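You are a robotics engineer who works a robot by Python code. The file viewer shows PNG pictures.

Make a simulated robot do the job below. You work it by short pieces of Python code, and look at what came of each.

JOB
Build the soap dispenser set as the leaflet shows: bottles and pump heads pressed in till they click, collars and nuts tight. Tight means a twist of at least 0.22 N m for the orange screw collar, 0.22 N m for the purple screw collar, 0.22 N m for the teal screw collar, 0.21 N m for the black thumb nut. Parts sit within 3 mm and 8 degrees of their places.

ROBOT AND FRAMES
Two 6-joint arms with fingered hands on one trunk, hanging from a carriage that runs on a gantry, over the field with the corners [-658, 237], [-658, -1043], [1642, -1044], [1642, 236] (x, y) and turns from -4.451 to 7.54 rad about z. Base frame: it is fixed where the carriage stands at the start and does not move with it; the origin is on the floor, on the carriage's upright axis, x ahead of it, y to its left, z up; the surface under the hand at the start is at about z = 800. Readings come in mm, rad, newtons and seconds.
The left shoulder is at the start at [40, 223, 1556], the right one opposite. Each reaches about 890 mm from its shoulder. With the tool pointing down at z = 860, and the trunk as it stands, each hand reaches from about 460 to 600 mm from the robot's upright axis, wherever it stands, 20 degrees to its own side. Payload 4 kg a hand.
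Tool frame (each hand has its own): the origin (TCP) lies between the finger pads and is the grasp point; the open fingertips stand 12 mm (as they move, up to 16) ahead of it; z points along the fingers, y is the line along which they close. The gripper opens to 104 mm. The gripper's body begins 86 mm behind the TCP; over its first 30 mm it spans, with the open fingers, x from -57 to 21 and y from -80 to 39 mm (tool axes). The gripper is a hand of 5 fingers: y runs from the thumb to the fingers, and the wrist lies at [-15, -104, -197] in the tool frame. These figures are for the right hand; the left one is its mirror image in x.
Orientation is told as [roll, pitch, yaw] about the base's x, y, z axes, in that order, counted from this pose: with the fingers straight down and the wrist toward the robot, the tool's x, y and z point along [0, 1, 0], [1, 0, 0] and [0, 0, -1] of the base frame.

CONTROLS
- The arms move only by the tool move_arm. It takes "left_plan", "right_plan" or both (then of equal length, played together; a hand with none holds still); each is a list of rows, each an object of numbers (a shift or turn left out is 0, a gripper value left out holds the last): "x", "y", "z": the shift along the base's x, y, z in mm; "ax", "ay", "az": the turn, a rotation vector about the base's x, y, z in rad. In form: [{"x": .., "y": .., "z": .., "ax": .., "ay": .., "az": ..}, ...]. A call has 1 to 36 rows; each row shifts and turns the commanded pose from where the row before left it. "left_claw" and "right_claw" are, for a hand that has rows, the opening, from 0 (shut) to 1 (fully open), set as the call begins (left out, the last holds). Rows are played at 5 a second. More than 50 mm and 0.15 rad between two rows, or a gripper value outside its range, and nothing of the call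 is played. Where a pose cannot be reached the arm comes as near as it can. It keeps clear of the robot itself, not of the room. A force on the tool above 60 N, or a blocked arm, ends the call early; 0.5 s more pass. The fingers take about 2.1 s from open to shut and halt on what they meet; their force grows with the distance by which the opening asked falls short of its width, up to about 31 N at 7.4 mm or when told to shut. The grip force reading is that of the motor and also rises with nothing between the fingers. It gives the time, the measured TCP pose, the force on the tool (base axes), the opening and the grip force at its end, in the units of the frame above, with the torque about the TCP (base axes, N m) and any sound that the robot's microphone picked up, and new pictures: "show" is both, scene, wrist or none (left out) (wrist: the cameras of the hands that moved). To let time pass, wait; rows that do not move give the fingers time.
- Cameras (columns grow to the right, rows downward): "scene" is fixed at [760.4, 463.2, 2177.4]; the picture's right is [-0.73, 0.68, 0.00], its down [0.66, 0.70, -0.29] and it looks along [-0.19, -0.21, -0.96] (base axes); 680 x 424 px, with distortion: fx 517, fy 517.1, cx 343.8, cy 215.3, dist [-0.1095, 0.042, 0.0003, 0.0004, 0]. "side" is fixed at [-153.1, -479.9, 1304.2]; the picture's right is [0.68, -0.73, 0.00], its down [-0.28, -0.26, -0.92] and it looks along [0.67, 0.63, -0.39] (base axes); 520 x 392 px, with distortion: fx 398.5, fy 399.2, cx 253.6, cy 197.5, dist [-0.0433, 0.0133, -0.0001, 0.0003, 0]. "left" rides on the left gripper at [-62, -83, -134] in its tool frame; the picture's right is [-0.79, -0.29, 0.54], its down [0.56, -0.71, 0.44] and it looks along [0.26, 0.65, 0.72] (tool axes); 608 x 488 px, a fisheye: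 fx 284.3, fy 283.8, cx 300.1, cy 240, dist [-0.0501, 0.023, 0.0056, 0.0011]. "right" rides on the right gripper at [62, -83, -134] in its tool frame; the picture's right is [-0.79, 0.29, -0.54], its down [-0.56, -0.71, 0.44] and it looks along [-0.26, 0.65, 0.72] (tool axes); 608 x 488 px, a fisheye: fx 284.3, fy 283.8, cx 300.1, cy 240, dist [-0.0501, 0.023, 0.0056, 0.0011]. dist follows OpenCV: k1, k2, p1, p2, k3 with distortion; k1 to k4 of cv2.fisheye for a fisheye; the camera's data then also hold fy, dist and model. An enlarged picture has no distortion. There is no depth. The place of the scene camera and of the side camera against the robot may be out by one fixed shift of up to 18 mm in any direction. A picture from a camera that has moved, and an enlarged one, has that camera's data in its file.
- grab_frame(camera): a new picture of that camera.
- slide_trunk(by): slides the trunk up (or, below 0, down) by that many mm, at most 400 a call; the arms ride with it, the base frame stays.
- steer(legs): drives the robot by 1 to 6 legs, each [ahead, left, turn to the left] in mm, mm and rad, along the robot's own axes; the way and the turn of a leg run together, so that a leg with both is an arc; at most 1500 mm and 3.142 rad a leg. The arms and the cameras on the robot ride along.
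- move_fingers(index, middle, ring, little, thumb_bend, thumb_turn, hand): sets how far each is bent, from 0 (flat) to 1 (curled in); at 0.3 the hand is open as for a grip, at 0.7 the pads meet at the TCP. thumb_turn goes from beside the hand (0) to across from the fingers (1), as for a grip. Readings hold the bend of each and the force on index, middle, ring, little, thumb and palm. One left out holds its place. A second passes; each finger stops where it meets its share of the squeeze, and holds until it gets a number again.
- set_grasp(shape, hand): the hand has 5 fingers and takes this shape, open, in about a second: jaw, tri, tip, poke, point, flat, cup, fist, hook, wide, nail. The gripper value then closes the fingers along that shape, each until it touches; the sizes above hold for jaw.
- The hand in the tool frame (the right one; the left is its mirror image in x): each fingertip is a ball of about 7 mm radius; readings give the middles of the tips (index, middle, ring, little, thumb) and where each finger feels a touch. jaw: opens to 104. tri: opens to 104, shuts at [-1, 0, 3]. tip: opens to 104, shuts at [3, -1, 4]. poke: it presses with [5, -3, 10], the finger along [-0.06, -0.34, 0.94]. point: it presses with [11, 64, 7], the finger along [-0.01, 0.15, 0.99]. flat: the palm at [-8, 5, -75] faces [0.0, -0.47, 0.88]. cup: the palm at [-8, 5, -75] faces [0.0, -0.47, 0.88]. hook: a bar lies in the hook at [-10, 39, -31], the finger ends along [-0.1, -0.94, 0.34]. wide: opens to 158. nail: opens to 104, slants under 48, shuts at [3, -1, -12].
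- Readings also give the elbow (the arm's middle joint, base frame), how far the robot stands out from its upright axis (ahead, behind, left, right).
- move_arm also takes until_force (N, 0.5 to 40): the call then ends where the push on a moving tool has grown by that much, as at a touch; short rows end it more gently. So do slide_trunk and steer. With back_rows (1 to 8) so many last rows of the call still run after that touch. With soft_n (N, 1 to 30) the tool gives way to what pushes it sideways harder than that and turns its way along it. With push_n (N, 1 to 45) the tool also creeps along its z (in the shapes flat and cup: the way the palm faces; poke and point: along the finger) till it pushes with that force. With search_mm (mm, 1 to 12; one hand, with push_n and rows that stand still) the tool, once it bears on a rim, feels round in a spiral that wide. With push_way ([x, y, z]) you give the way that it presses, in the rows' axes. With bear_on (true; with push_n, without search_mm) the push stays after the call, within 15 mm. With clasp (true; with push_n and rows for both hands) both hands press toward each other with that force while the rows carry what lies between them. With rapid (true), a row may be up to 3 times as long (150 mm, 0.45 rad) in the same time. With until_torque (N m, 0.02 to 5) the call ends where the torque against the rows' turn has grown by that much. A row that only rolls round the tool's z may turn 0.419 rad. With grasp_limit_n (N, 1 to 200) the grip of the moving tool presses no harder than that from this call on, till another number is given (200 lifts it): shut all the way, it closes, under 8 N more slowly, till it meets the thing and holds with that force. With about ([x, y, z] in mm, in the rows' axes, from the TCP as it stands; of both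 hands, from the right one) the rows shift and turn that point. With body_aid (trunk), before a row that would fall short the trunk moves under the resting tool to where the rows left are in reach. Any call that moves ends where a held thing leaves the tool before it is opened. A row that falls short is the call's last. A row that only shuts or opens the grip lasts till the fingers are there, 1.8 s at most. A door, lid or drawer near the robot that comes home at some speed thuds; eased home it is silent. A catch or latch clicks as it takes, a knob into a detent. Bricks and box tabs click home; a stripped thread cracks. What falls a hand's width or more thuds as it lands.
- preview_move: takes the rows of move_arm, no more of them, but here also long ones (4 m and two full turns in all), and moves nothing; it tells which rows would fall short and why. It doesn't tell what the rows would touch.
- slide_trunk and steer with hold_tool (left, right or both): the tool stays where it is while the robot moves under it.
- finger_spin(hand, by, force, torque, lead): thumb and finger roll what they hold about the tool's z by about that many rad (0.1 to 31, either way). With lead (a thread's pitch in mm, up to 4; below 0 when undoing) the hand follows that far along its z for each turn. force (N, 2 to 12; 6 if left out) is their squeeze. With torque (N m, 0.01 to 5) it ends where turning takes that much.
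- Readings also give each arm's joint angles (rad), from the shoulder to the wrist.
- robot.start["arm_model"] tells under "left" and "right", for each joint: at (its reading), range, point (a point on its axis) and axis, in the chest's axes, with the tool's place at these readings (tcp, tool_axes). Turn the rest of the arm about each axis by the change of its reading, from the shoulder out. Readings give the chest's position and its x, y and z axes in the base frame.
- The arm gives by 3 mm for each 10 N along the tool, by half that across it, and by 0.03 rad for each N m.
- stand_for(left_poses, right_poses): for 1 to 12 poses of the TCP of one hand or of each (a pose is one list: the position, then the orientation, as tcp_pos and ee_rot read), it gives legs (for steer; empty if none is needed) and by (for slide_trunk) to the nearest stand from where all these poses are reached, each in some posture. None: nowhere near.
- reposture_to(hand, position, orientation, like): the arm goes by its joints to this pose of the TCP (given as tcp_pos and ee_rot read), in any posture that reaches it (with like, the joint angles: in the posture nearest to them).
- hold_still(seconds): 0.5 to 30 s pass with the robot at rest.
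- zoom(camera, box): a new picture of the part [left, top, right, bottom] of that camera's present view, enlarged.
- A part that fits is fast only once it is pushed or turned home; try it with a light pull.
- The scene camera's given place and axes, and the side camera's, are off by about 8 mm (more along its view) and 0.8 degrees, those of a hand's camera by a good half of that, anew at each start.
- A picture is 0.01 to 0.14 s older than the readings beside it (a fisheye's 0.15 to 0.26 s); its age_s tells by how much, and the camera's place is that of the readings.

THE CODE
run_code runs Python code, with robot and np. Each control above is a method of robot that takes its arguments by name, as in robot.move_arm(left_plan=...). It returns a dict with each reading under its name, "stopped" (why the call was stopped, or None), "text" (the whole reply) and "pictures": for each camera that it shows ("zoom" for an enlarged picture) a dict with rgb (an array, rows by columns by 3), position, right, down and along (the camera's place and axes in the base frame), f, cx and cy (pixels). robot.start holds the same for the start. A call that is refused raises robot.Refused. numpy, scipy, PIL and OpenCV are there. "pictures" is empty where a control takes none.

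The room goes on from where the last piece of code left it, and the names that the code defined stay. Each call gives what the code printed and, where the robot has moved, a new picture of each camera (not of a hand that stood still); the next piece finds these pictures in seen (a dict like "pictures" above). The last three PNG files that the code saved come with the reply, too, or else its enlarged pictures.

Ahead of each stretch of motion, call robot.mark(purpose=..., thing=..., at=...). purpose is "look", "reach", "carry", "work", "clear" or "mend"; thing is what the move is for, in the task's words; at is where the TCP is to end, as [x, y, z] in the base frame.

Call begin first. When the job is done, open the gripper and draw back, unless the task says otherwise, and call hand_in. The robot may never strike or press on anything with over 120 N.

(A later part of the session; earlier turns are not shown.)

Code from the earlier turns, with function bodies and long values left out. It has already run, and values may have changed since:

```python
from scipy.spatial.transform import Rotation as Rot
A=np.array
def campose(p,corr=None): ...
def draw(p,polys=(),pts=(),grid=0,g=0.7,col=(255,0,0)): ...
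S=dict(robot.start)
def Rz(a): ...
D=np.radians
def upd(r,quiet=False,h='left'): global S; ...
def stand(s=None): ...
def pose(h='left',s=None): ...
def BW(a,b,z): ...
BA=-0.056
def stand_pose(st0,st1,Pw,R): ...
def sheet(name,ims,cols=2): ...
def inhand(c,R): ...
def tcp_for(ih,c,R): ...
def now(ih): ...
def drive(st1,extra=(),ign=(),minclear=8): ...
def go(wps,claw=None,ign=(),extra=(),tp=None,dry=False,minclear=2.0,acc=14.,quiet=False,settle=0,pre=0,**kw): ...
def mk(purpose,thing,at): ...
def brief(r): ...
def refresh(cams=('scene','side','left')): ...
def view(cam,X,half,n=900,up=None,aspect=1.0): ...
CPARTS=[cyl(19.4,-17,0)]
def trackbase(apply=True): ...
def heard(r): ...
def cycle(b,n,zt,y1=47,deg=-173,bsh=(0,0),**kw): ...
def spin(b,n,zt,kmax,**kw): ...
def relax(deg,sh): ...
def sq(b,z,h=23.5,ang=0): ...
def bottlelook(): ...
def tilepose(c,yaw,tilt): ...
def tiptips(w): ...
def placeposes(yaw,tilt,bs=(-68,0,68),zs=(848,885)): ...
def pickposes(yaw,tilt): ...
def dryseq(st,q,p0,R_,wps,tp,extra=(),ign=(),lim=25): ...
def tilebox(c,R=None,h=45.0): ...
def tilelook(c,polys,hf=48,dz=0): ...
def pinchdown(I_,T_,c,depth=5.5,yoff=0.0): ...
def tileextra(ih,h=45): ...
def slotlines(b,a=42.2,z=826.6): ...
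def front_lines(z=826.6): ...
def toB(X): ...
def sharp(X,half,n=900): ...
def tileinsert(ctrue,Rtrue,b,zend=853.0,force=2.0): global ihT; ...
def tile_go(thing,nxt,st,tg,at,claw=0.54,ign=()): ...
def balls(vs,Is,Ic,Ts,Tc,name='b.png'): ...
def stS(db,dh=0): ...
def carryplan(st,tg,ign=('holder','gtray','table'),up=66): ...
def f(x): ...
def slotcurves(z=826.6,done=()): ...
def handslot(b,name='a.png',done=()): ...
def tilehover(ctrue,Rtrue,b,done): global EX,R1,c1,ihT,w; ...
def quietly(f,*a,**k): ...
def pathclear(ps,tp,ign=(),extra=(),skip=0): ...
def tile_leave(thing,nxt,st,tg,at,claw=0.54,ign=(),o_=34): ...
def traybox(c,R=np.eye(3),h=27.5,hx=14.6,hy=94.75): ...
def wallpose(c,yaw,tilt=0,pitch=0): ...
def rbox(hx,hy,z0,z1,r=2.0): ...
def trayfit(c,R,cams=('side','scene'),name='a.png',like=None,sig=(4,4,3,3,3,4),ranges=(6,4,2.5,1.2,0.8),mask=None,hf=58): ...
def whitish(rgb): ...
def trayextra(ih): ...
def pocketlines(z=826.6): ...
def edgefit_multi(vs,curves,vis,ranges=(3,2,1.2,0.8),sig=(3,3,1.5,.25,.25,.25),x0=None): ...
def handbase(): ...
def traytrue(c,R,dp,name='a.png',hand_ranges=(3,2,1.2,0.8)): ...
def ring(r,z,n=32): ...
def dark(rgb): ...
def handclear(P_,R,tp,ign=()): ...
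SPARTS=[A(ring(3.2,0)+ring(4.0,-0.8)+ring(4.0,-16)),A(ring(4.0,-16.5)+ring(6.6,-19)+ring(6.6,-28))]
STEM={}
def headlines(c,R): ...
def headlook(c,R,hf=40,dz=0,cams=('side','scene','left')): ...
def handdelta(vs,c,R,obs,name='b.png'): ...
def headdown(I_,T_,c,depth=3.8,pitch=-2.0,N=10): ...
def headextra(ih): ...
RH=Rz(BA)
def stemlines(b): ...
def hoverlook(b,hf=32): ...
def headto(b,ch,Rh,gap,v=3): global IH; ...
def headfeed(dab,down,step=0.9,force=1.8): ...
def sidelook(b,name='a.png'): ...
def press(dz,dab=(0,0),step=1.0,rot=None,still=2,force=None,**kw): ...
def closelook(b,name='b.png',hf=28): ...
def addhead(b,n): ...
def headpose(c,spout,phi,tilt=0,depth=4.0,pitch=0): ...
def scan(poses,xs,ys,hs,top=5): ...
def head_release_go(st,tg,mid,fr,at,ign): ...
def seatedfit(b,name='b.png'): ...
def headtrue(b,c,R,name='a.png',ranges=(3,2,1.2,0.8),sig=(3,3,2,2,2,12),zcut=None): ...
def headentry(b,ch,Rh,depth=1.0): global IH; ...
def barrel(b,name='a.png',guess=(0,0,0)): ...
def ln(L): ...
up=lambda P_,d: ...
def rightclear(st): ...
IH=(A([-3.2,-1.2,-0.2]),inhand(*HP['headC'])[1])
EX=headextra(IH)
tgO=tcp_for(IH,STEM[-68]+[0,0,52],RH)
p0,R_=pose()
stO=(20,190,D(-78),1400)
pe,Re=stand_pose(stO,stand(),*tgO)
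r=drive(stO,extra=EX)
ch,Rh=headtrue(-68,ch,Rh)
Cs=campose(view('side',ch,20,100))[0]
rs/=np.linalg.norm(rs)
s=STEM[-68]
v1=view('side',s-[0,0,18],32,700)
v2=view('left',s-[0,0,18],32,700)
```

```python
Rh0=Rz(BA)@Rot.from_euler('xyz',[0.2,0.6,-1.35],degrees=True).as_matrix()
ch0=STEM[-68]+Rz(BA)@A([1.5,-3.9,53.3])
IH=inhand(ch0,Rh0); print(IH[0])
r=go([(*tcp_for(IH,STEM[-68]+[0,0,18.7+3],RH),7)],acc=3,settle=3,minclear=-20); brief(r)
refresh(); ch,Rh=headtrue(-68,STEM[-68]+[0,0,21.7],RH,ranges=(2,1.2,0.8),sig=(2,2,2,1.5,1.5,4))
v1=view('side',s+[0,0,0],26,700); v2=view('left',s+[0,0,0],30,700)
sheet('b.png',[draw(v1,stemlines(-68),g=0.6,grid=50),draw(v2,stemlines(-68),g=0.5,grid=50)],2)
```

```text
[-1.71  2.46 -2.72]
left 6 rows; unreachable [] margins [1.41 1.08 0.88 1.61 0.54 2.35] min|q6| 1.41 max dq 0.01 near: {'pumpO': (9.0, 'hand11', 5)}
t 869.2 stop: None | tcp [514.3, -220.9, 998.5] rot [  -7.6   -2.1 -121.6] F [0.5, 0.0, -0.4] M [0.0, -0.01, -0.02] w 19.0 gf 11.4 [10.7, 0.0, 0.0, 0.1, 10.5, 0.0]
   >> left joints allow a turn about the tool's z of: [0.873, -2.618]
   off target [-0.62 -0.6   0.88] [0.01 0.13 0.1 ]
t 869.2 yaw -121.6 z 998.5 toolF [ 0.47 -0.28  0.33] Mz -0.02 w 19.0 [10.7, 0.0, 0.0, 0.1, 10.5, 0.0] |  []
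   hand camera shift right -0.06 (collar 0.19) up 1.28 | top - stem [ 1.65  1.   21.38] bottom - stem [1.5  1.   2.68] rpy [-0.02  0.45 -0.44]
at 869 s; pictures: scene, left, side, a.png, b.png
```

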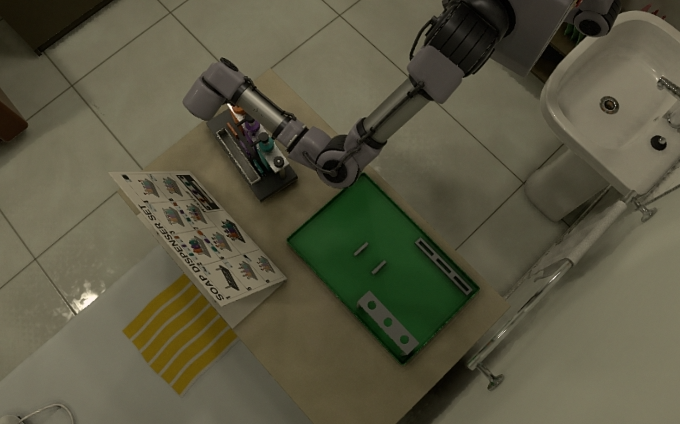

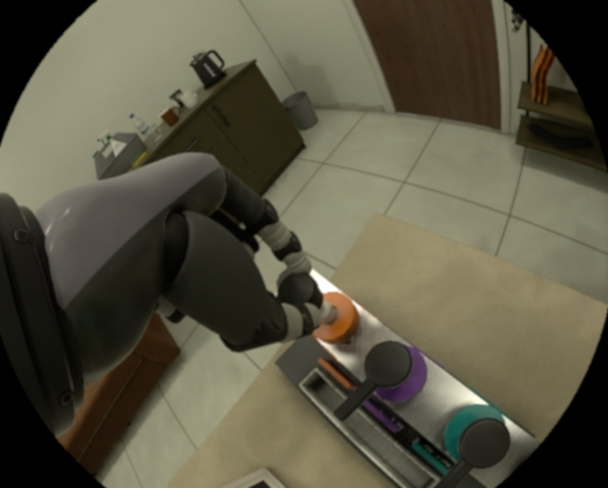

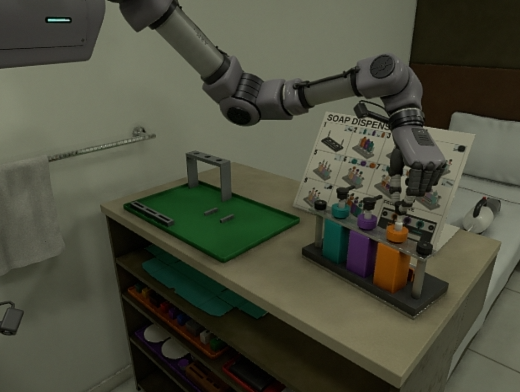

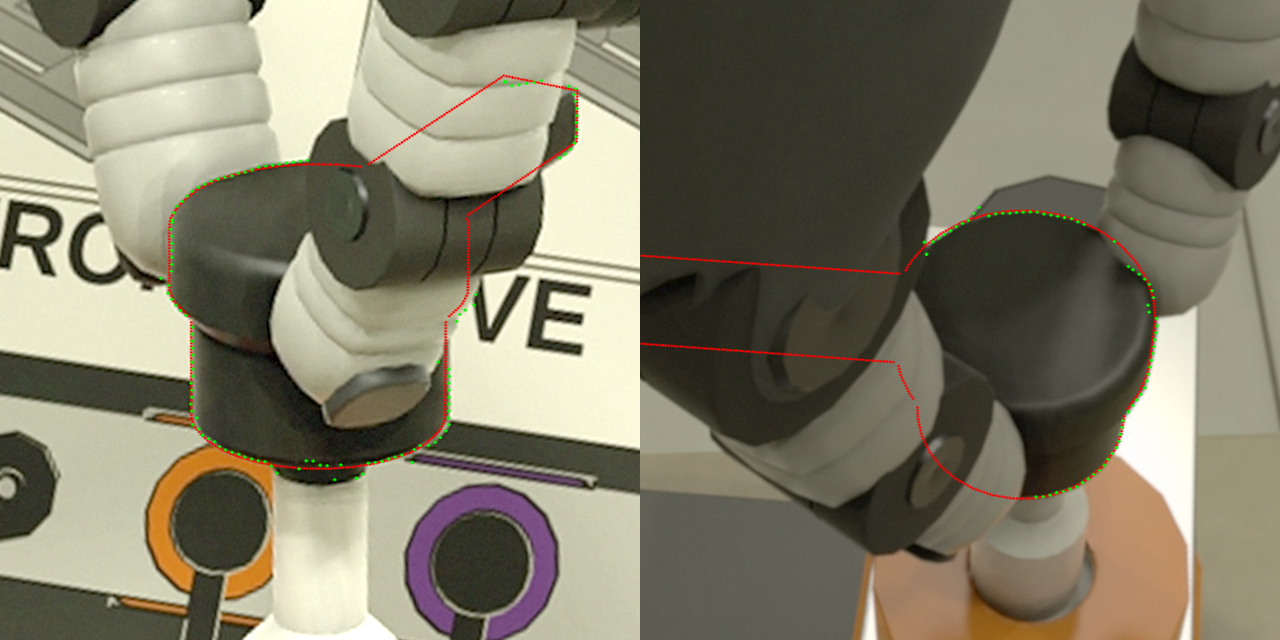

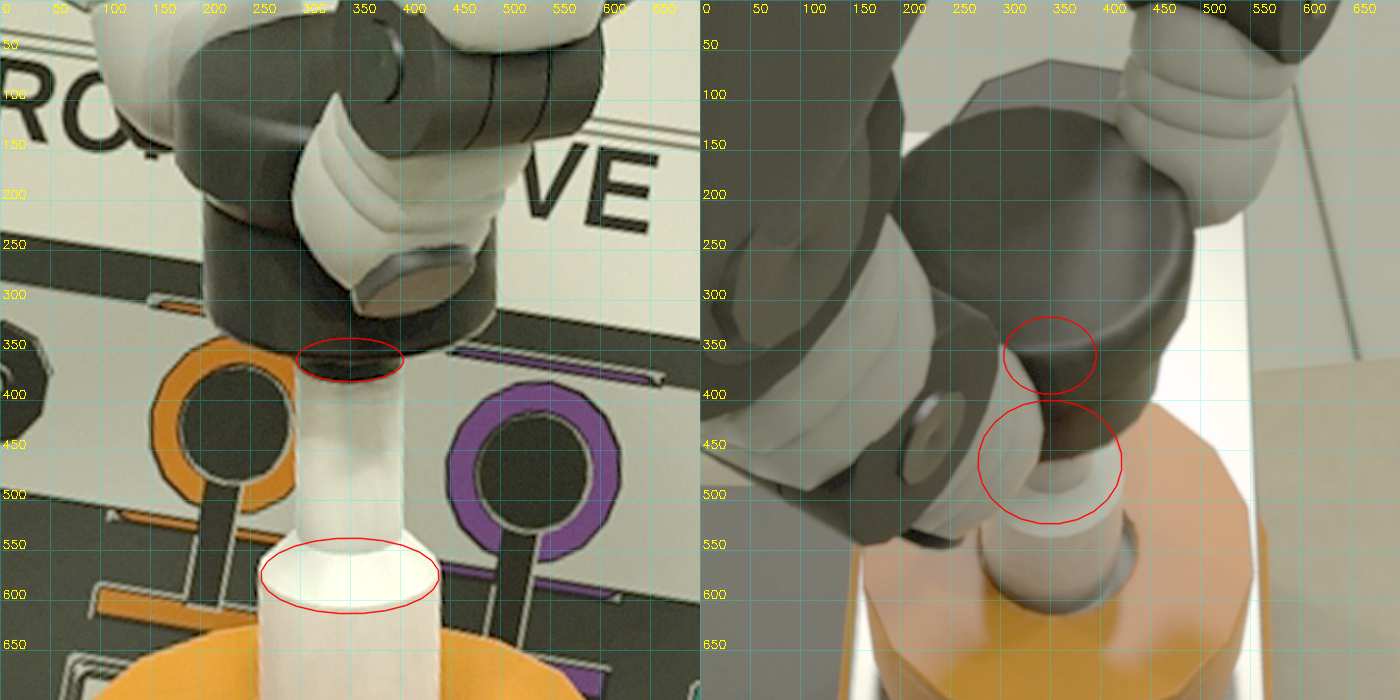

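```python
IH=inhand(ch,Rh)
r=go([(*tcp_for(IH,STEM[-68]+[0,0,18.7+1.0],RH),1.5)],acc=2,settle=3,minclear=-20); print(heard(r))
refresh(); ch,Rh=headtrue(-68,STEM[-68]+[0,0,19.7],RH,ranges=(1.5,1.0,0.7),sig=(2,2,2,1.5,1.5,4))
```

```text
left 3 rows; unreachable [] margins [1.41 1.08 0.89 1.65 0.59 2.35] min|q6| 1.41 max dq 0.01 near: {'pumpO': (9.0, 'hand11', 2)}
t 870.5 stop: None | tcp [513.1, -221.6, 996.2] rot [  -7.    -1.8 -121.1] F [0.5, 0.8, 0.4] M [0.0, -0.02, 0.01] w 19.0 gf 10.9 [10.8, 0.0, 0.1, 0.0, 10.6, 0.0]
   >> left joints allow a turn about the tool's z of: [0.873, -2.618]
   off target [ 0.55  0.08 -0.62] [ 0.02 -0.14  0.04]
[]
   hand camera shift right 0.08 (collar 0.40) up 0.81 | top - stem [ 0.47  0.19 18.59] bottom - stem [ 0.45  0.31 -0.11] rpy [ 0.37  0.07 -0.12]
at 871 s; pictures: scene, side, a.png
```

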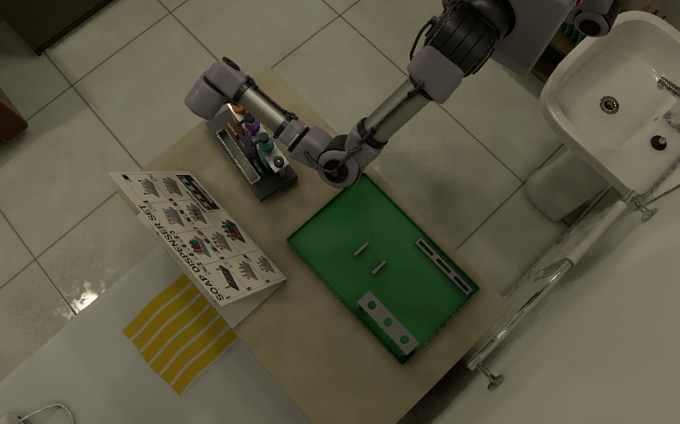

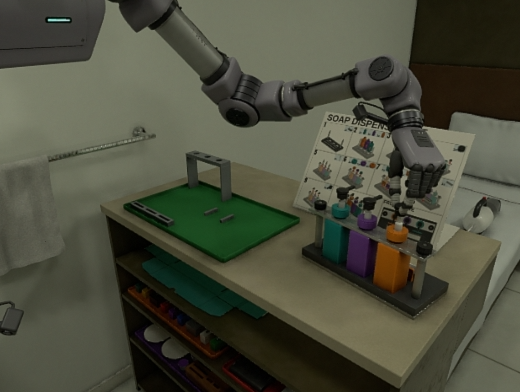

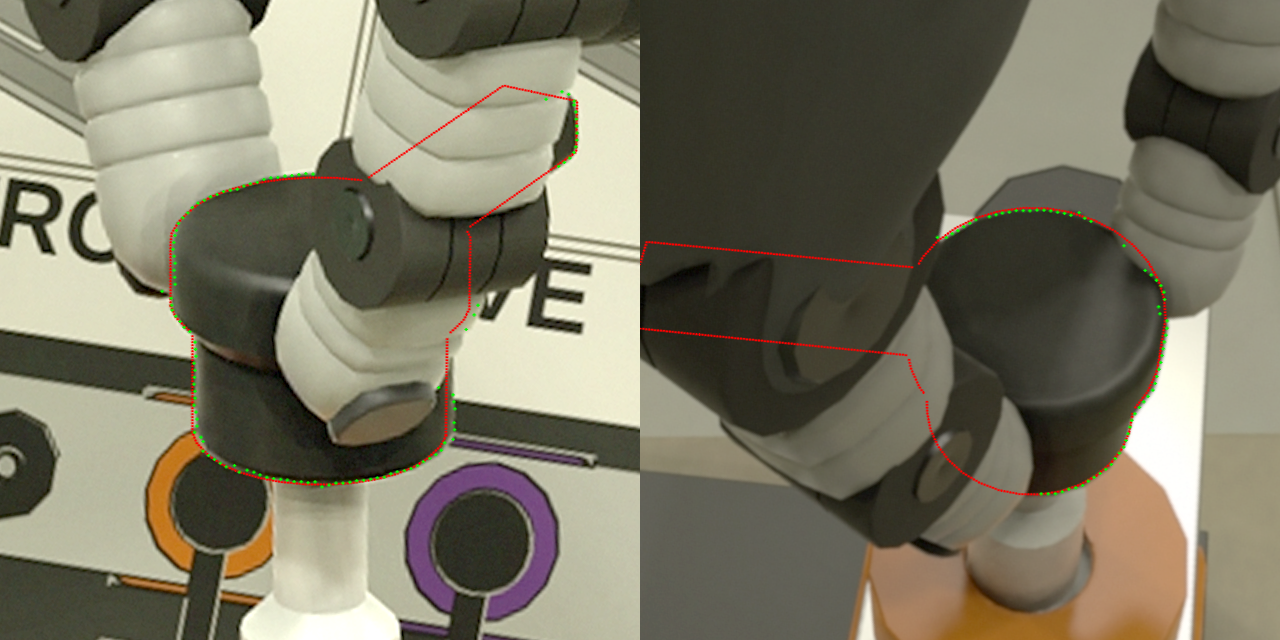

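```python
mk('work','pump head',pose()[0]-[0,0,10.4])
r=press(0.4,(-0.4,0.1),step=0.4,still=0,left_claw=0,grasp_limit_n=14)
r=press(3.6,(0.1,0.25),step=0.5,still=3)
v=closelook(-68)
```

```text
t 871.2 F(a,b,z) [ 0.26 -0.47 -0.9 ] M [-0.01, 0.01, 0.02] tcp [513.1, -221.6, 996.2] fingers [13.4, 0.0, 0.1, 0.0, 13.2, 0.1] [[-7.3, 14.2, 4.3], [-0.2, -19.0, 2.3]] None []
t 873.3 F(a,b,z) [-0.79  0.29  2.26] M [0.03, -0.03, 0.02] tcp [513.3, -221.3, 994.5] fingers [14.1, 0.0, 0.0, 0.0, 14.1, 0.1] [[-7.3, 14.2, 4.3], [-0.2, -19.0, 2.3]] None []
at 873 s; pictures: scene, side, b.png
```

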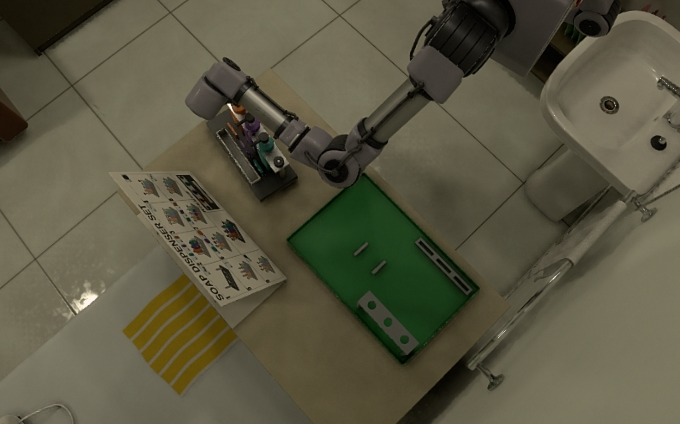

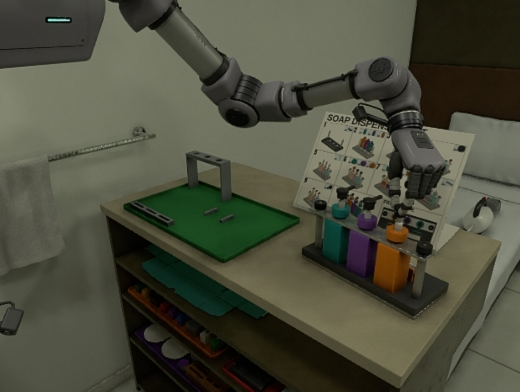

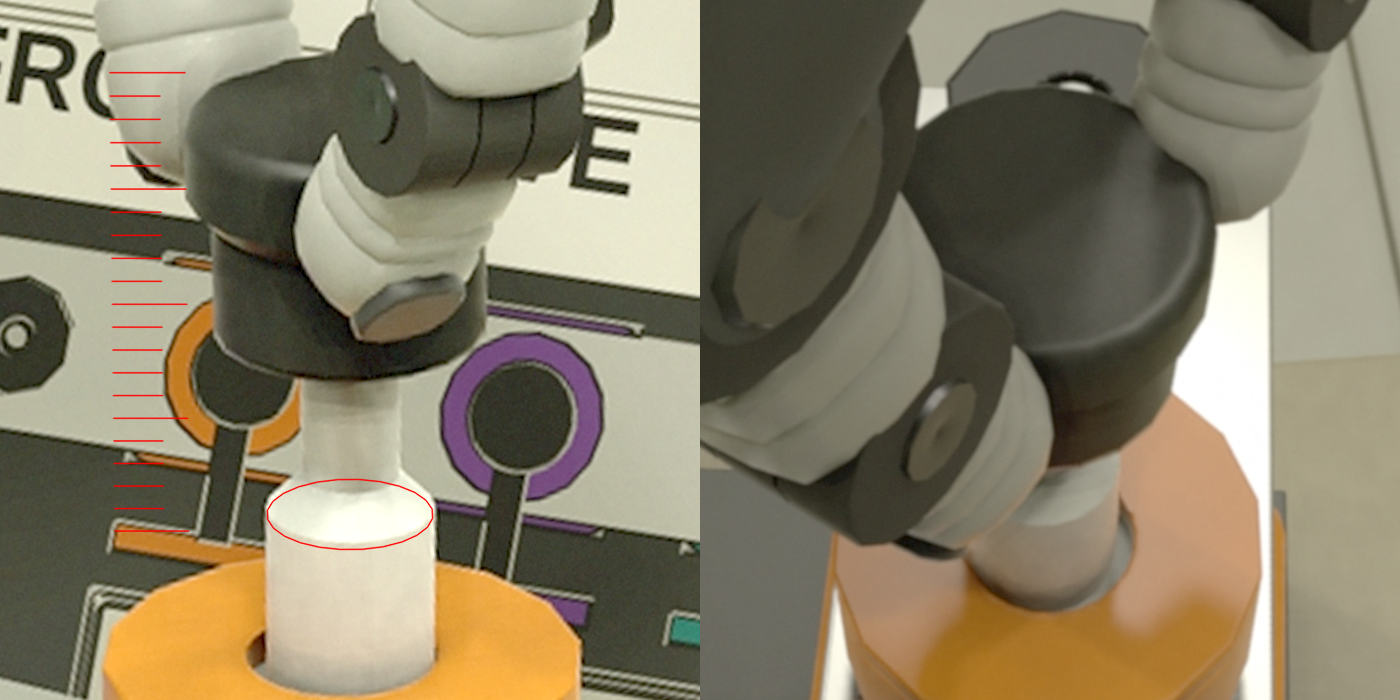

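```python
r=press(3.5,(-0.4,0.7),step=0.5,still=3)
```

```text
t 875.4 F(a,b,z) [-1.45 -0.89  4.67] M [-0.03, -0.02, -0.03] tcp [512.1, -219.6, 990.7] fingers [15.6, 0.0, 0.1, 0.0, 13.8, 0.0] [[-7.3, 14.2, 4.3], [-0.3, -18.2, 3.7]] None []
at 875 s; pictures: scene, side
```

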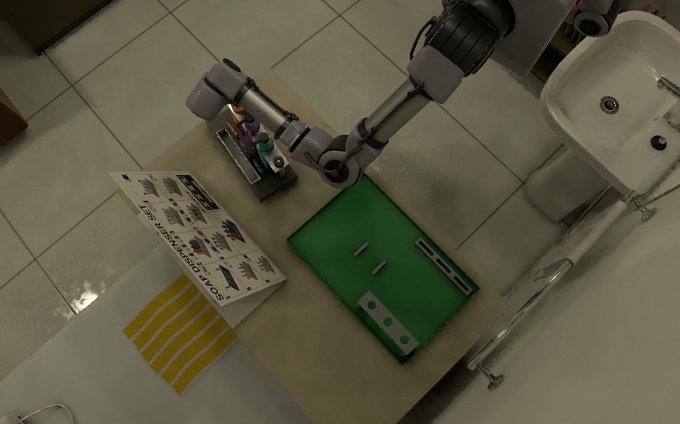

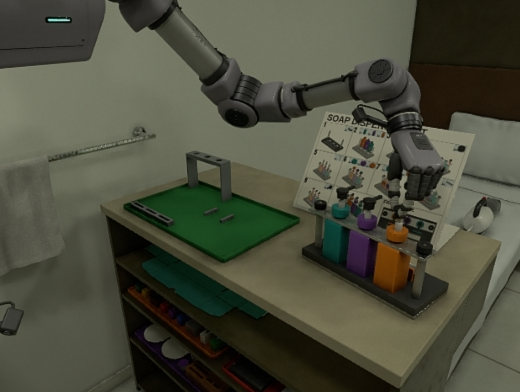

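```python
r=press(3.0,(-1.3,-0.2),step=0.5,still=3)
v=closelook(-68)
```

```text
t 877.3 F(a,b,z) [-1.06  0.66  7.97] M [0.02, 0.02, -0.02] tcp [513.2, -220.7, 989.8] fingers [15.5, 0.0, 0.1, 0.1, 15.5, 0.0] [[-7.3, 14.2, 4.3], [0.0, -19.5, 3.0]] None []
at 877 s; pictures: scene, side, b.png
```

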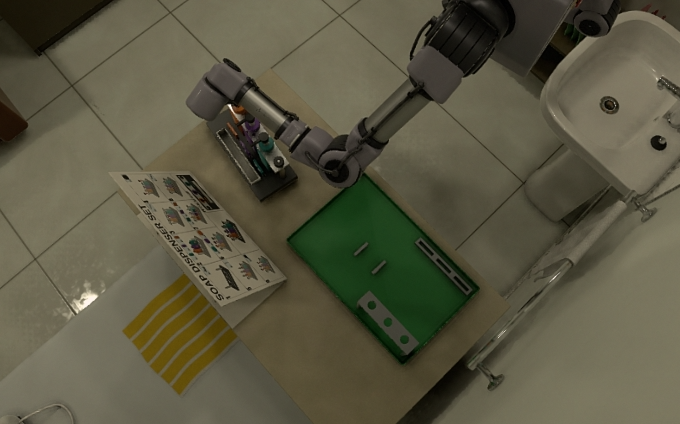

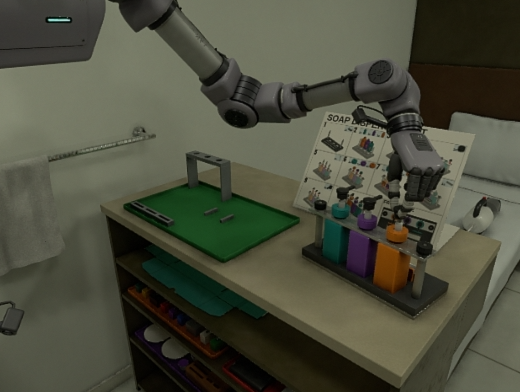

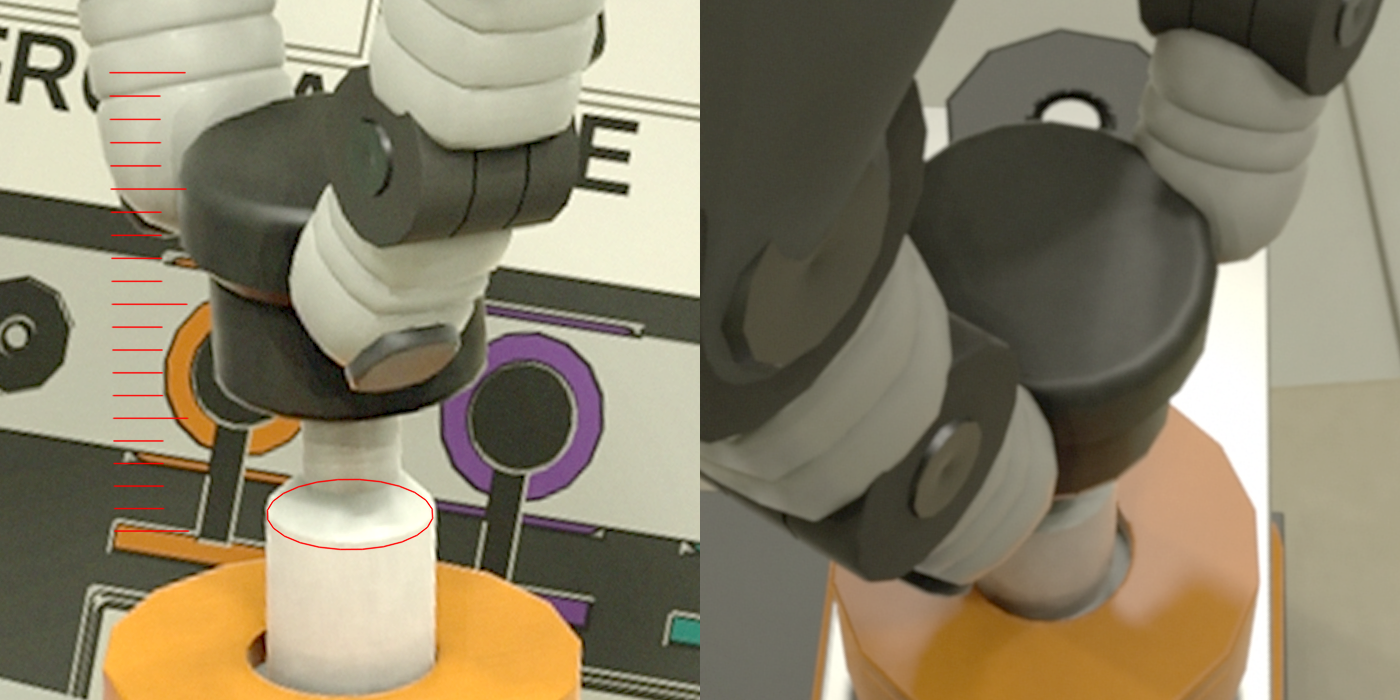

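```python
def fab(r): return Rz(-BA)@A(r.get('left_mean force') or r['left_force'],float)
r=press(3.0,(-0.7,0.3),step=0.5,still=3)
if not heard(r):
    F=fab(r); r=press(2.8,(0.4*F[0]-0.25,0.4*F[1]+0.1),step=0.5,still=3)
v=closelook(-68)
```

```text
t 879.2 F(a,b,z) [-1.17  0.59  8.56] M [-0.03, 0.02, 0.01] tcp [512.1, -221.1, 987.6] fingers [15.6, 0.0, 0.0, 0.0, 15.5, 0.0] [[-7.3, 14.2, 4.3], [0.0, -19.5, 3.0]] None []
t 881.1 F(a,b,z) [ 0.57 -0.08  9.89] M [0.05, -0.03, 0.02] tcp [512.1, -220.4, 984.6] fingers [15.4, 0.0, 0.0, 0.0, 15.6, 0.0] [[-7.3, 14.2, 4.3], [-0.3, -17.7, 2.6]] None ['heard: snap']
at 881 s; pictures: scene, left, side, b.png
```

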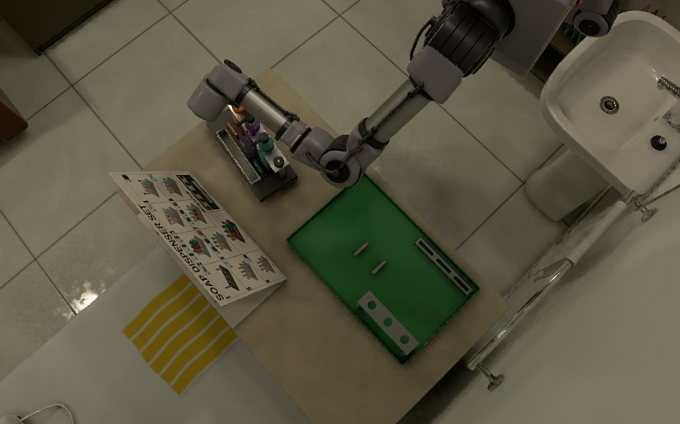

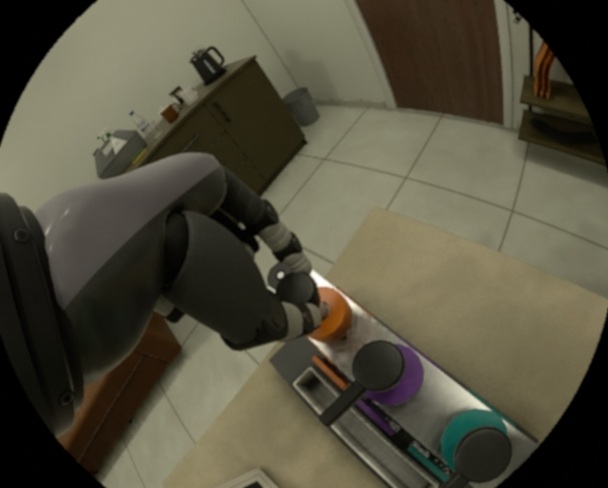

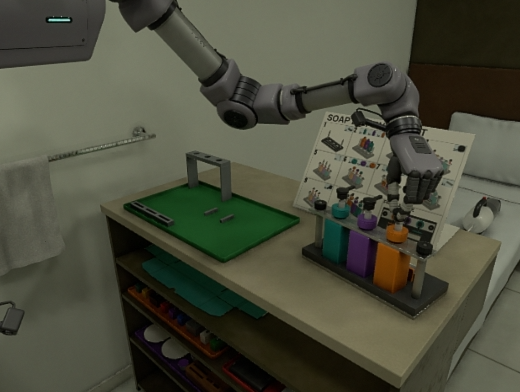

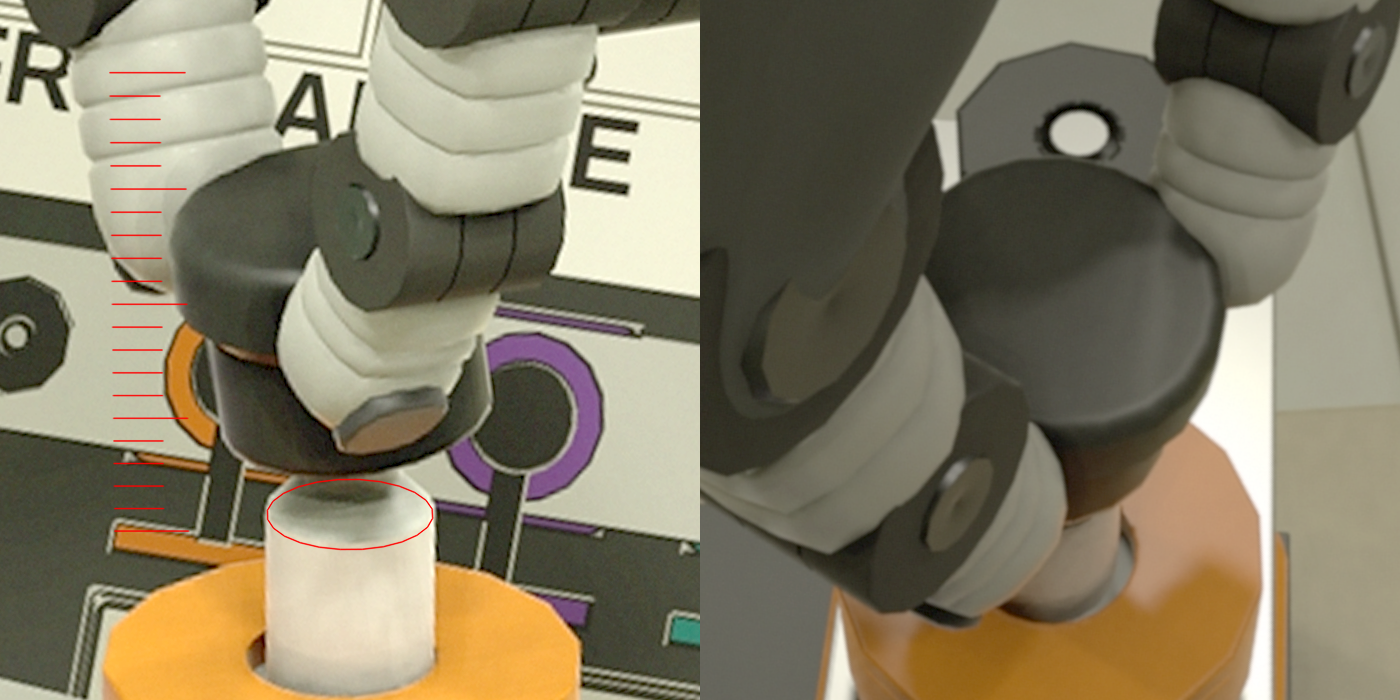

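```python
R0=Rot.from_rotvec(-np.cross([0,0,1.],rs)*D(7)).as_matrix()@RH
c0=STEM[-68]+[0,0,8.4]-rs*1.3
ch,Rh=headtrue(-68,c0,R0,ranges=(2,1.2,0.8,0.6),sig=(2,2,2,5,5,5))
print('tilt',np.degrees(np.arccos(Rh[2,2])),'axis in base axes',Rz(-BA)@Rh[:,2],'in tool',pose()[1].T@Rh[:,2], 'in-hand',inhand(ch,Rh)[0],S['left_touch'])
```

```text
hand camera shift right 2.17 (collar 0.67) up 0.87 | top - stem [-1.47  1.23  8.55] bottom - stem [ -0.12  -0.26 -10.04] rpy [-4.65 -4.06  0.97]
tilt 6.170697522901514 axis in base axes [-0.07  0.08  0.99] in tool [ 0.07 -0.32  0.94] in-hand [ 0.66 -1.41  2.56] [[-5.2, 9.5, 4.2], None, None, None, [-0.4, -13.9, 4.2]]
at 881 s; pictures: a.png
```

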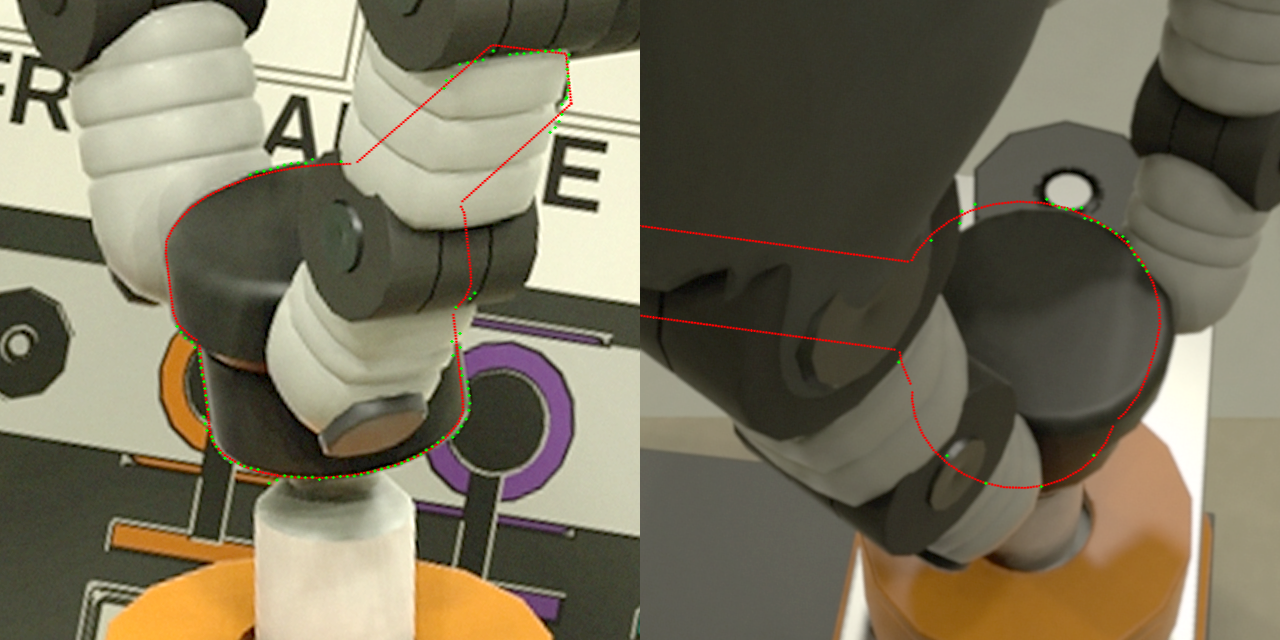

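```python
r=press(-2.4,(1.5,-0.7),step=0.4,still=3)
v=closelook(-68)
```

```text
t 883.0 F(a,b,z) [-0.34 -0.23  5.15] M [0.0, 0.01, 0.01] tcp [511.0, -219.7, 986.0] fingers [15.1, 0.0, 0.1, 0.0, 14.5, 0.0] [[-7.3, 14.2, 4.3], [-0.3, -17.7, 2.6]] None []
at 883 s; pictures: scene, side, b.png
```

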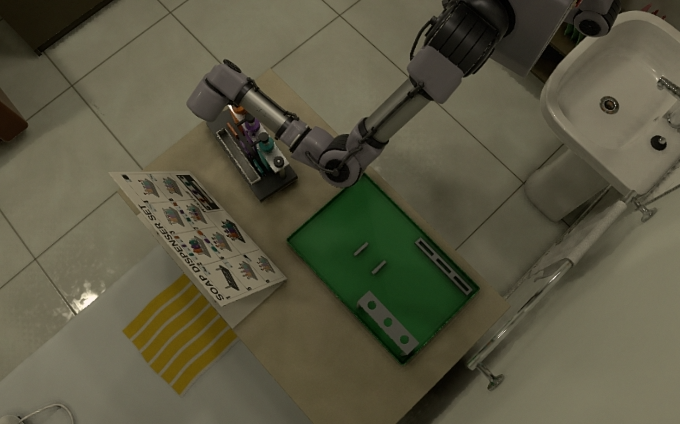

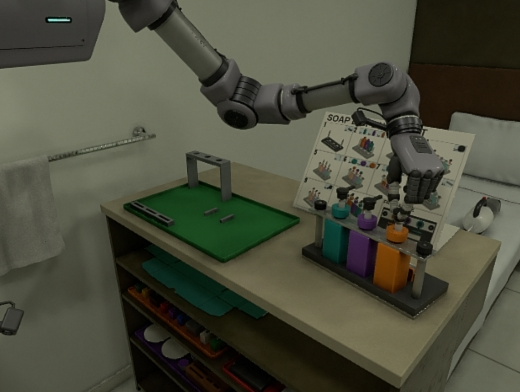

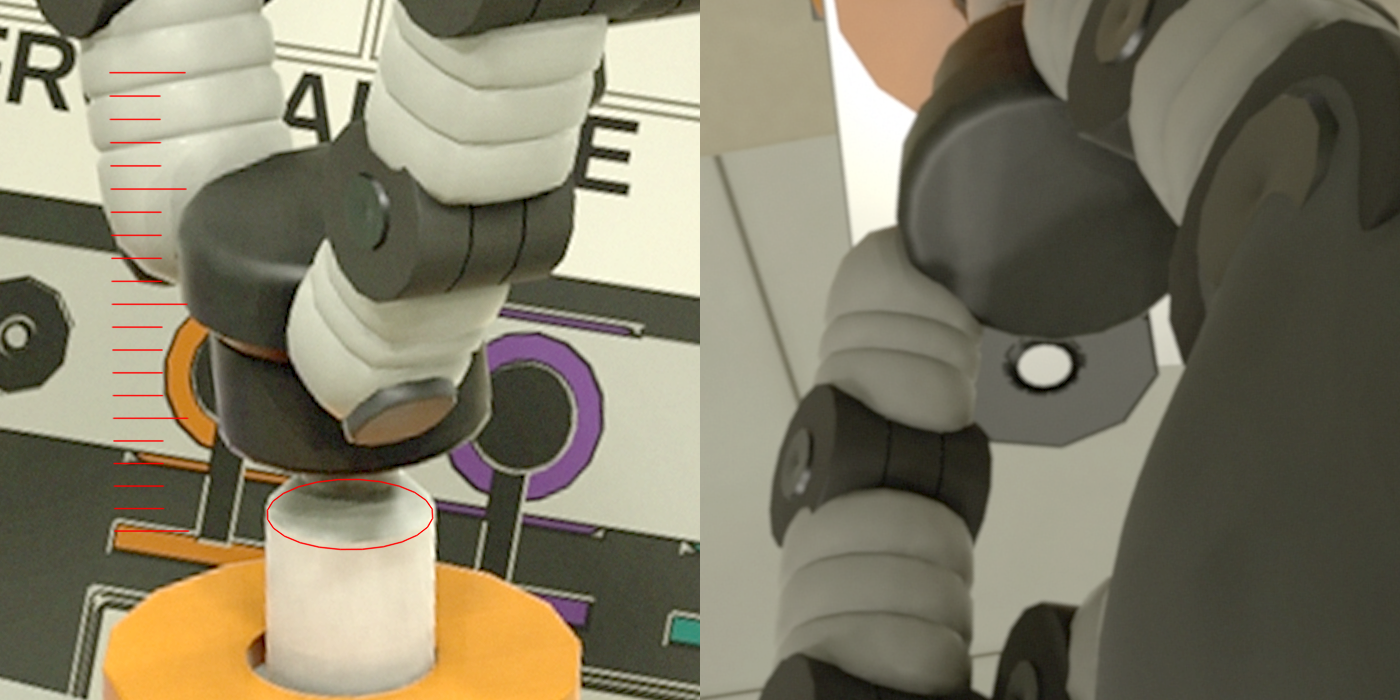

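```python
r=press(-1.8,(0.95,-0.55),step=0.45,still=3,left_claw=0,grasp_limit_n=8)
v=closelook(-68)
```

```text
t 884.5 F(a,b,z) [-0.28 -0.43  2.73] M [-0.02, 0.0, 0.0] tcp [511.3, -219.6, 986.2] fingers [9.0, 0.0, 0.1, 0.0, 8.6, 0.0] [[-7.5, 15.2, 4.4], [-0.3, -17.7, 2.6]] None []
at 885 s; pictures: scene, side, b.png
```

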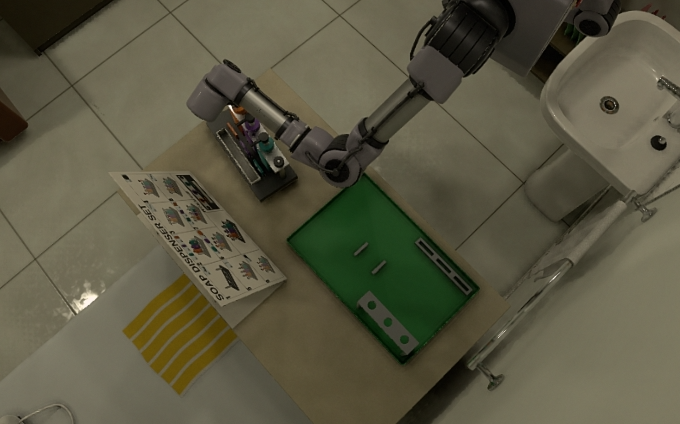

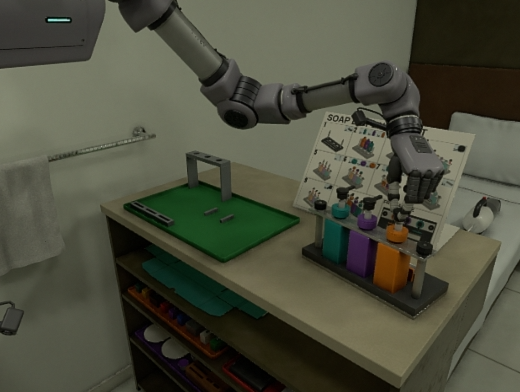

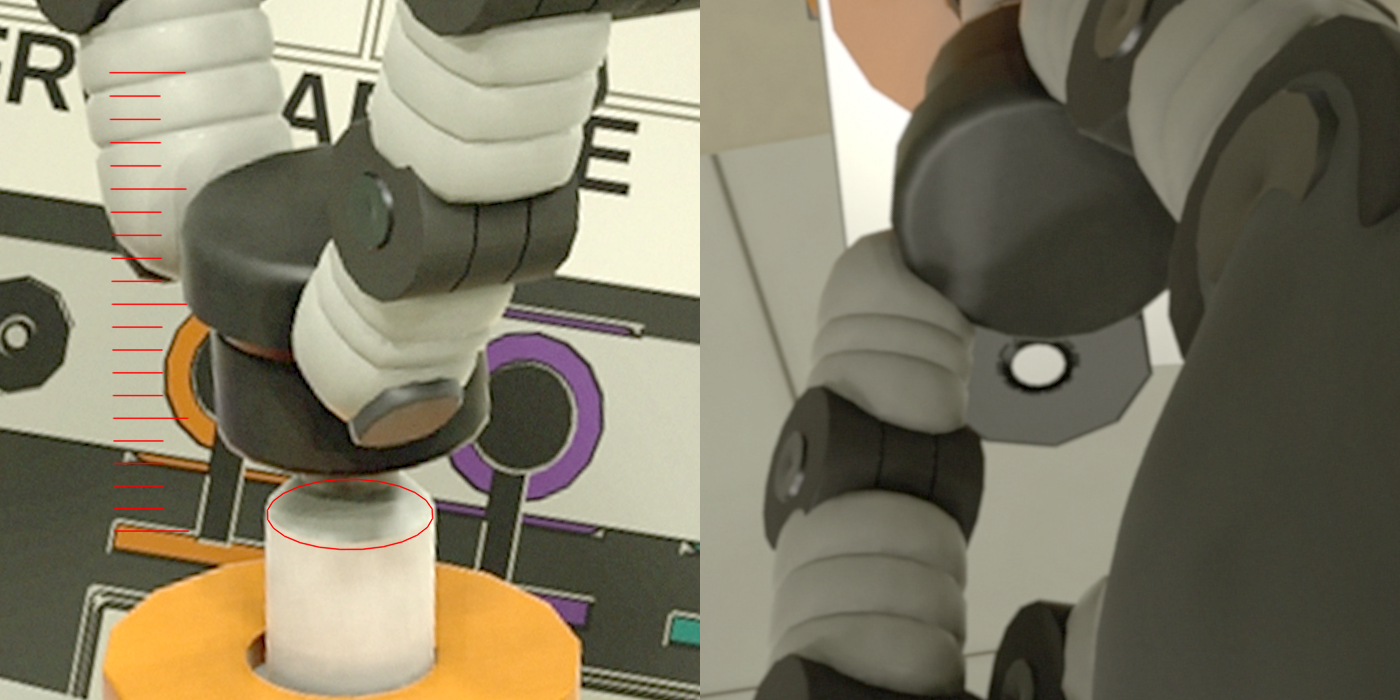

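```python
mk('clear','orange pump head',pose()[0]+[0,0,60])
r=press(-0.5,(0.15,-0.25),step=0.25,still=1,left_claw=0,grasp_limit_n=3)
if not heard(r):
    r=upd(robot.move_arm(left_plan=[{}]*3,left_claw=0.32)); print(heard(r))
refresh(); v=closelook(-68,name='c.png'); seatedfit(-68)
```

```text
t 885.6 F(a,b,z) [-0.47 -0.26  3.4 ] M [0.03, 0.01, -0.04] tcp [511.5, -219.8, 986.2] fingers [4.9, 0.0, 0.0, 0.0, 4.3, 0.0] [[-6.7, 14.6, 5.6], [0.5, -18.4, 3.0]] None []
t 887.2 stop: None | tcp [512.7, -220.0, 985.5] rot [  -7.    -1.9 -121.1] F [0.3, 0.5, -0.7] M [-0.02, -0.01, -0.01] w 31.4 gf 0.0 [0.0, 0.0, 0.0, 0.0, 0.0, 0.0]
   >> left joints allow a turn about the tool's z of: [0.873, -2.618]
[]
-68 head top [ -0.68 -68.43 987.8 ] rpy [ 0.05 -1.67  1.17]
at 887 s; pictures: scene, left, side, c.png, b.png
```

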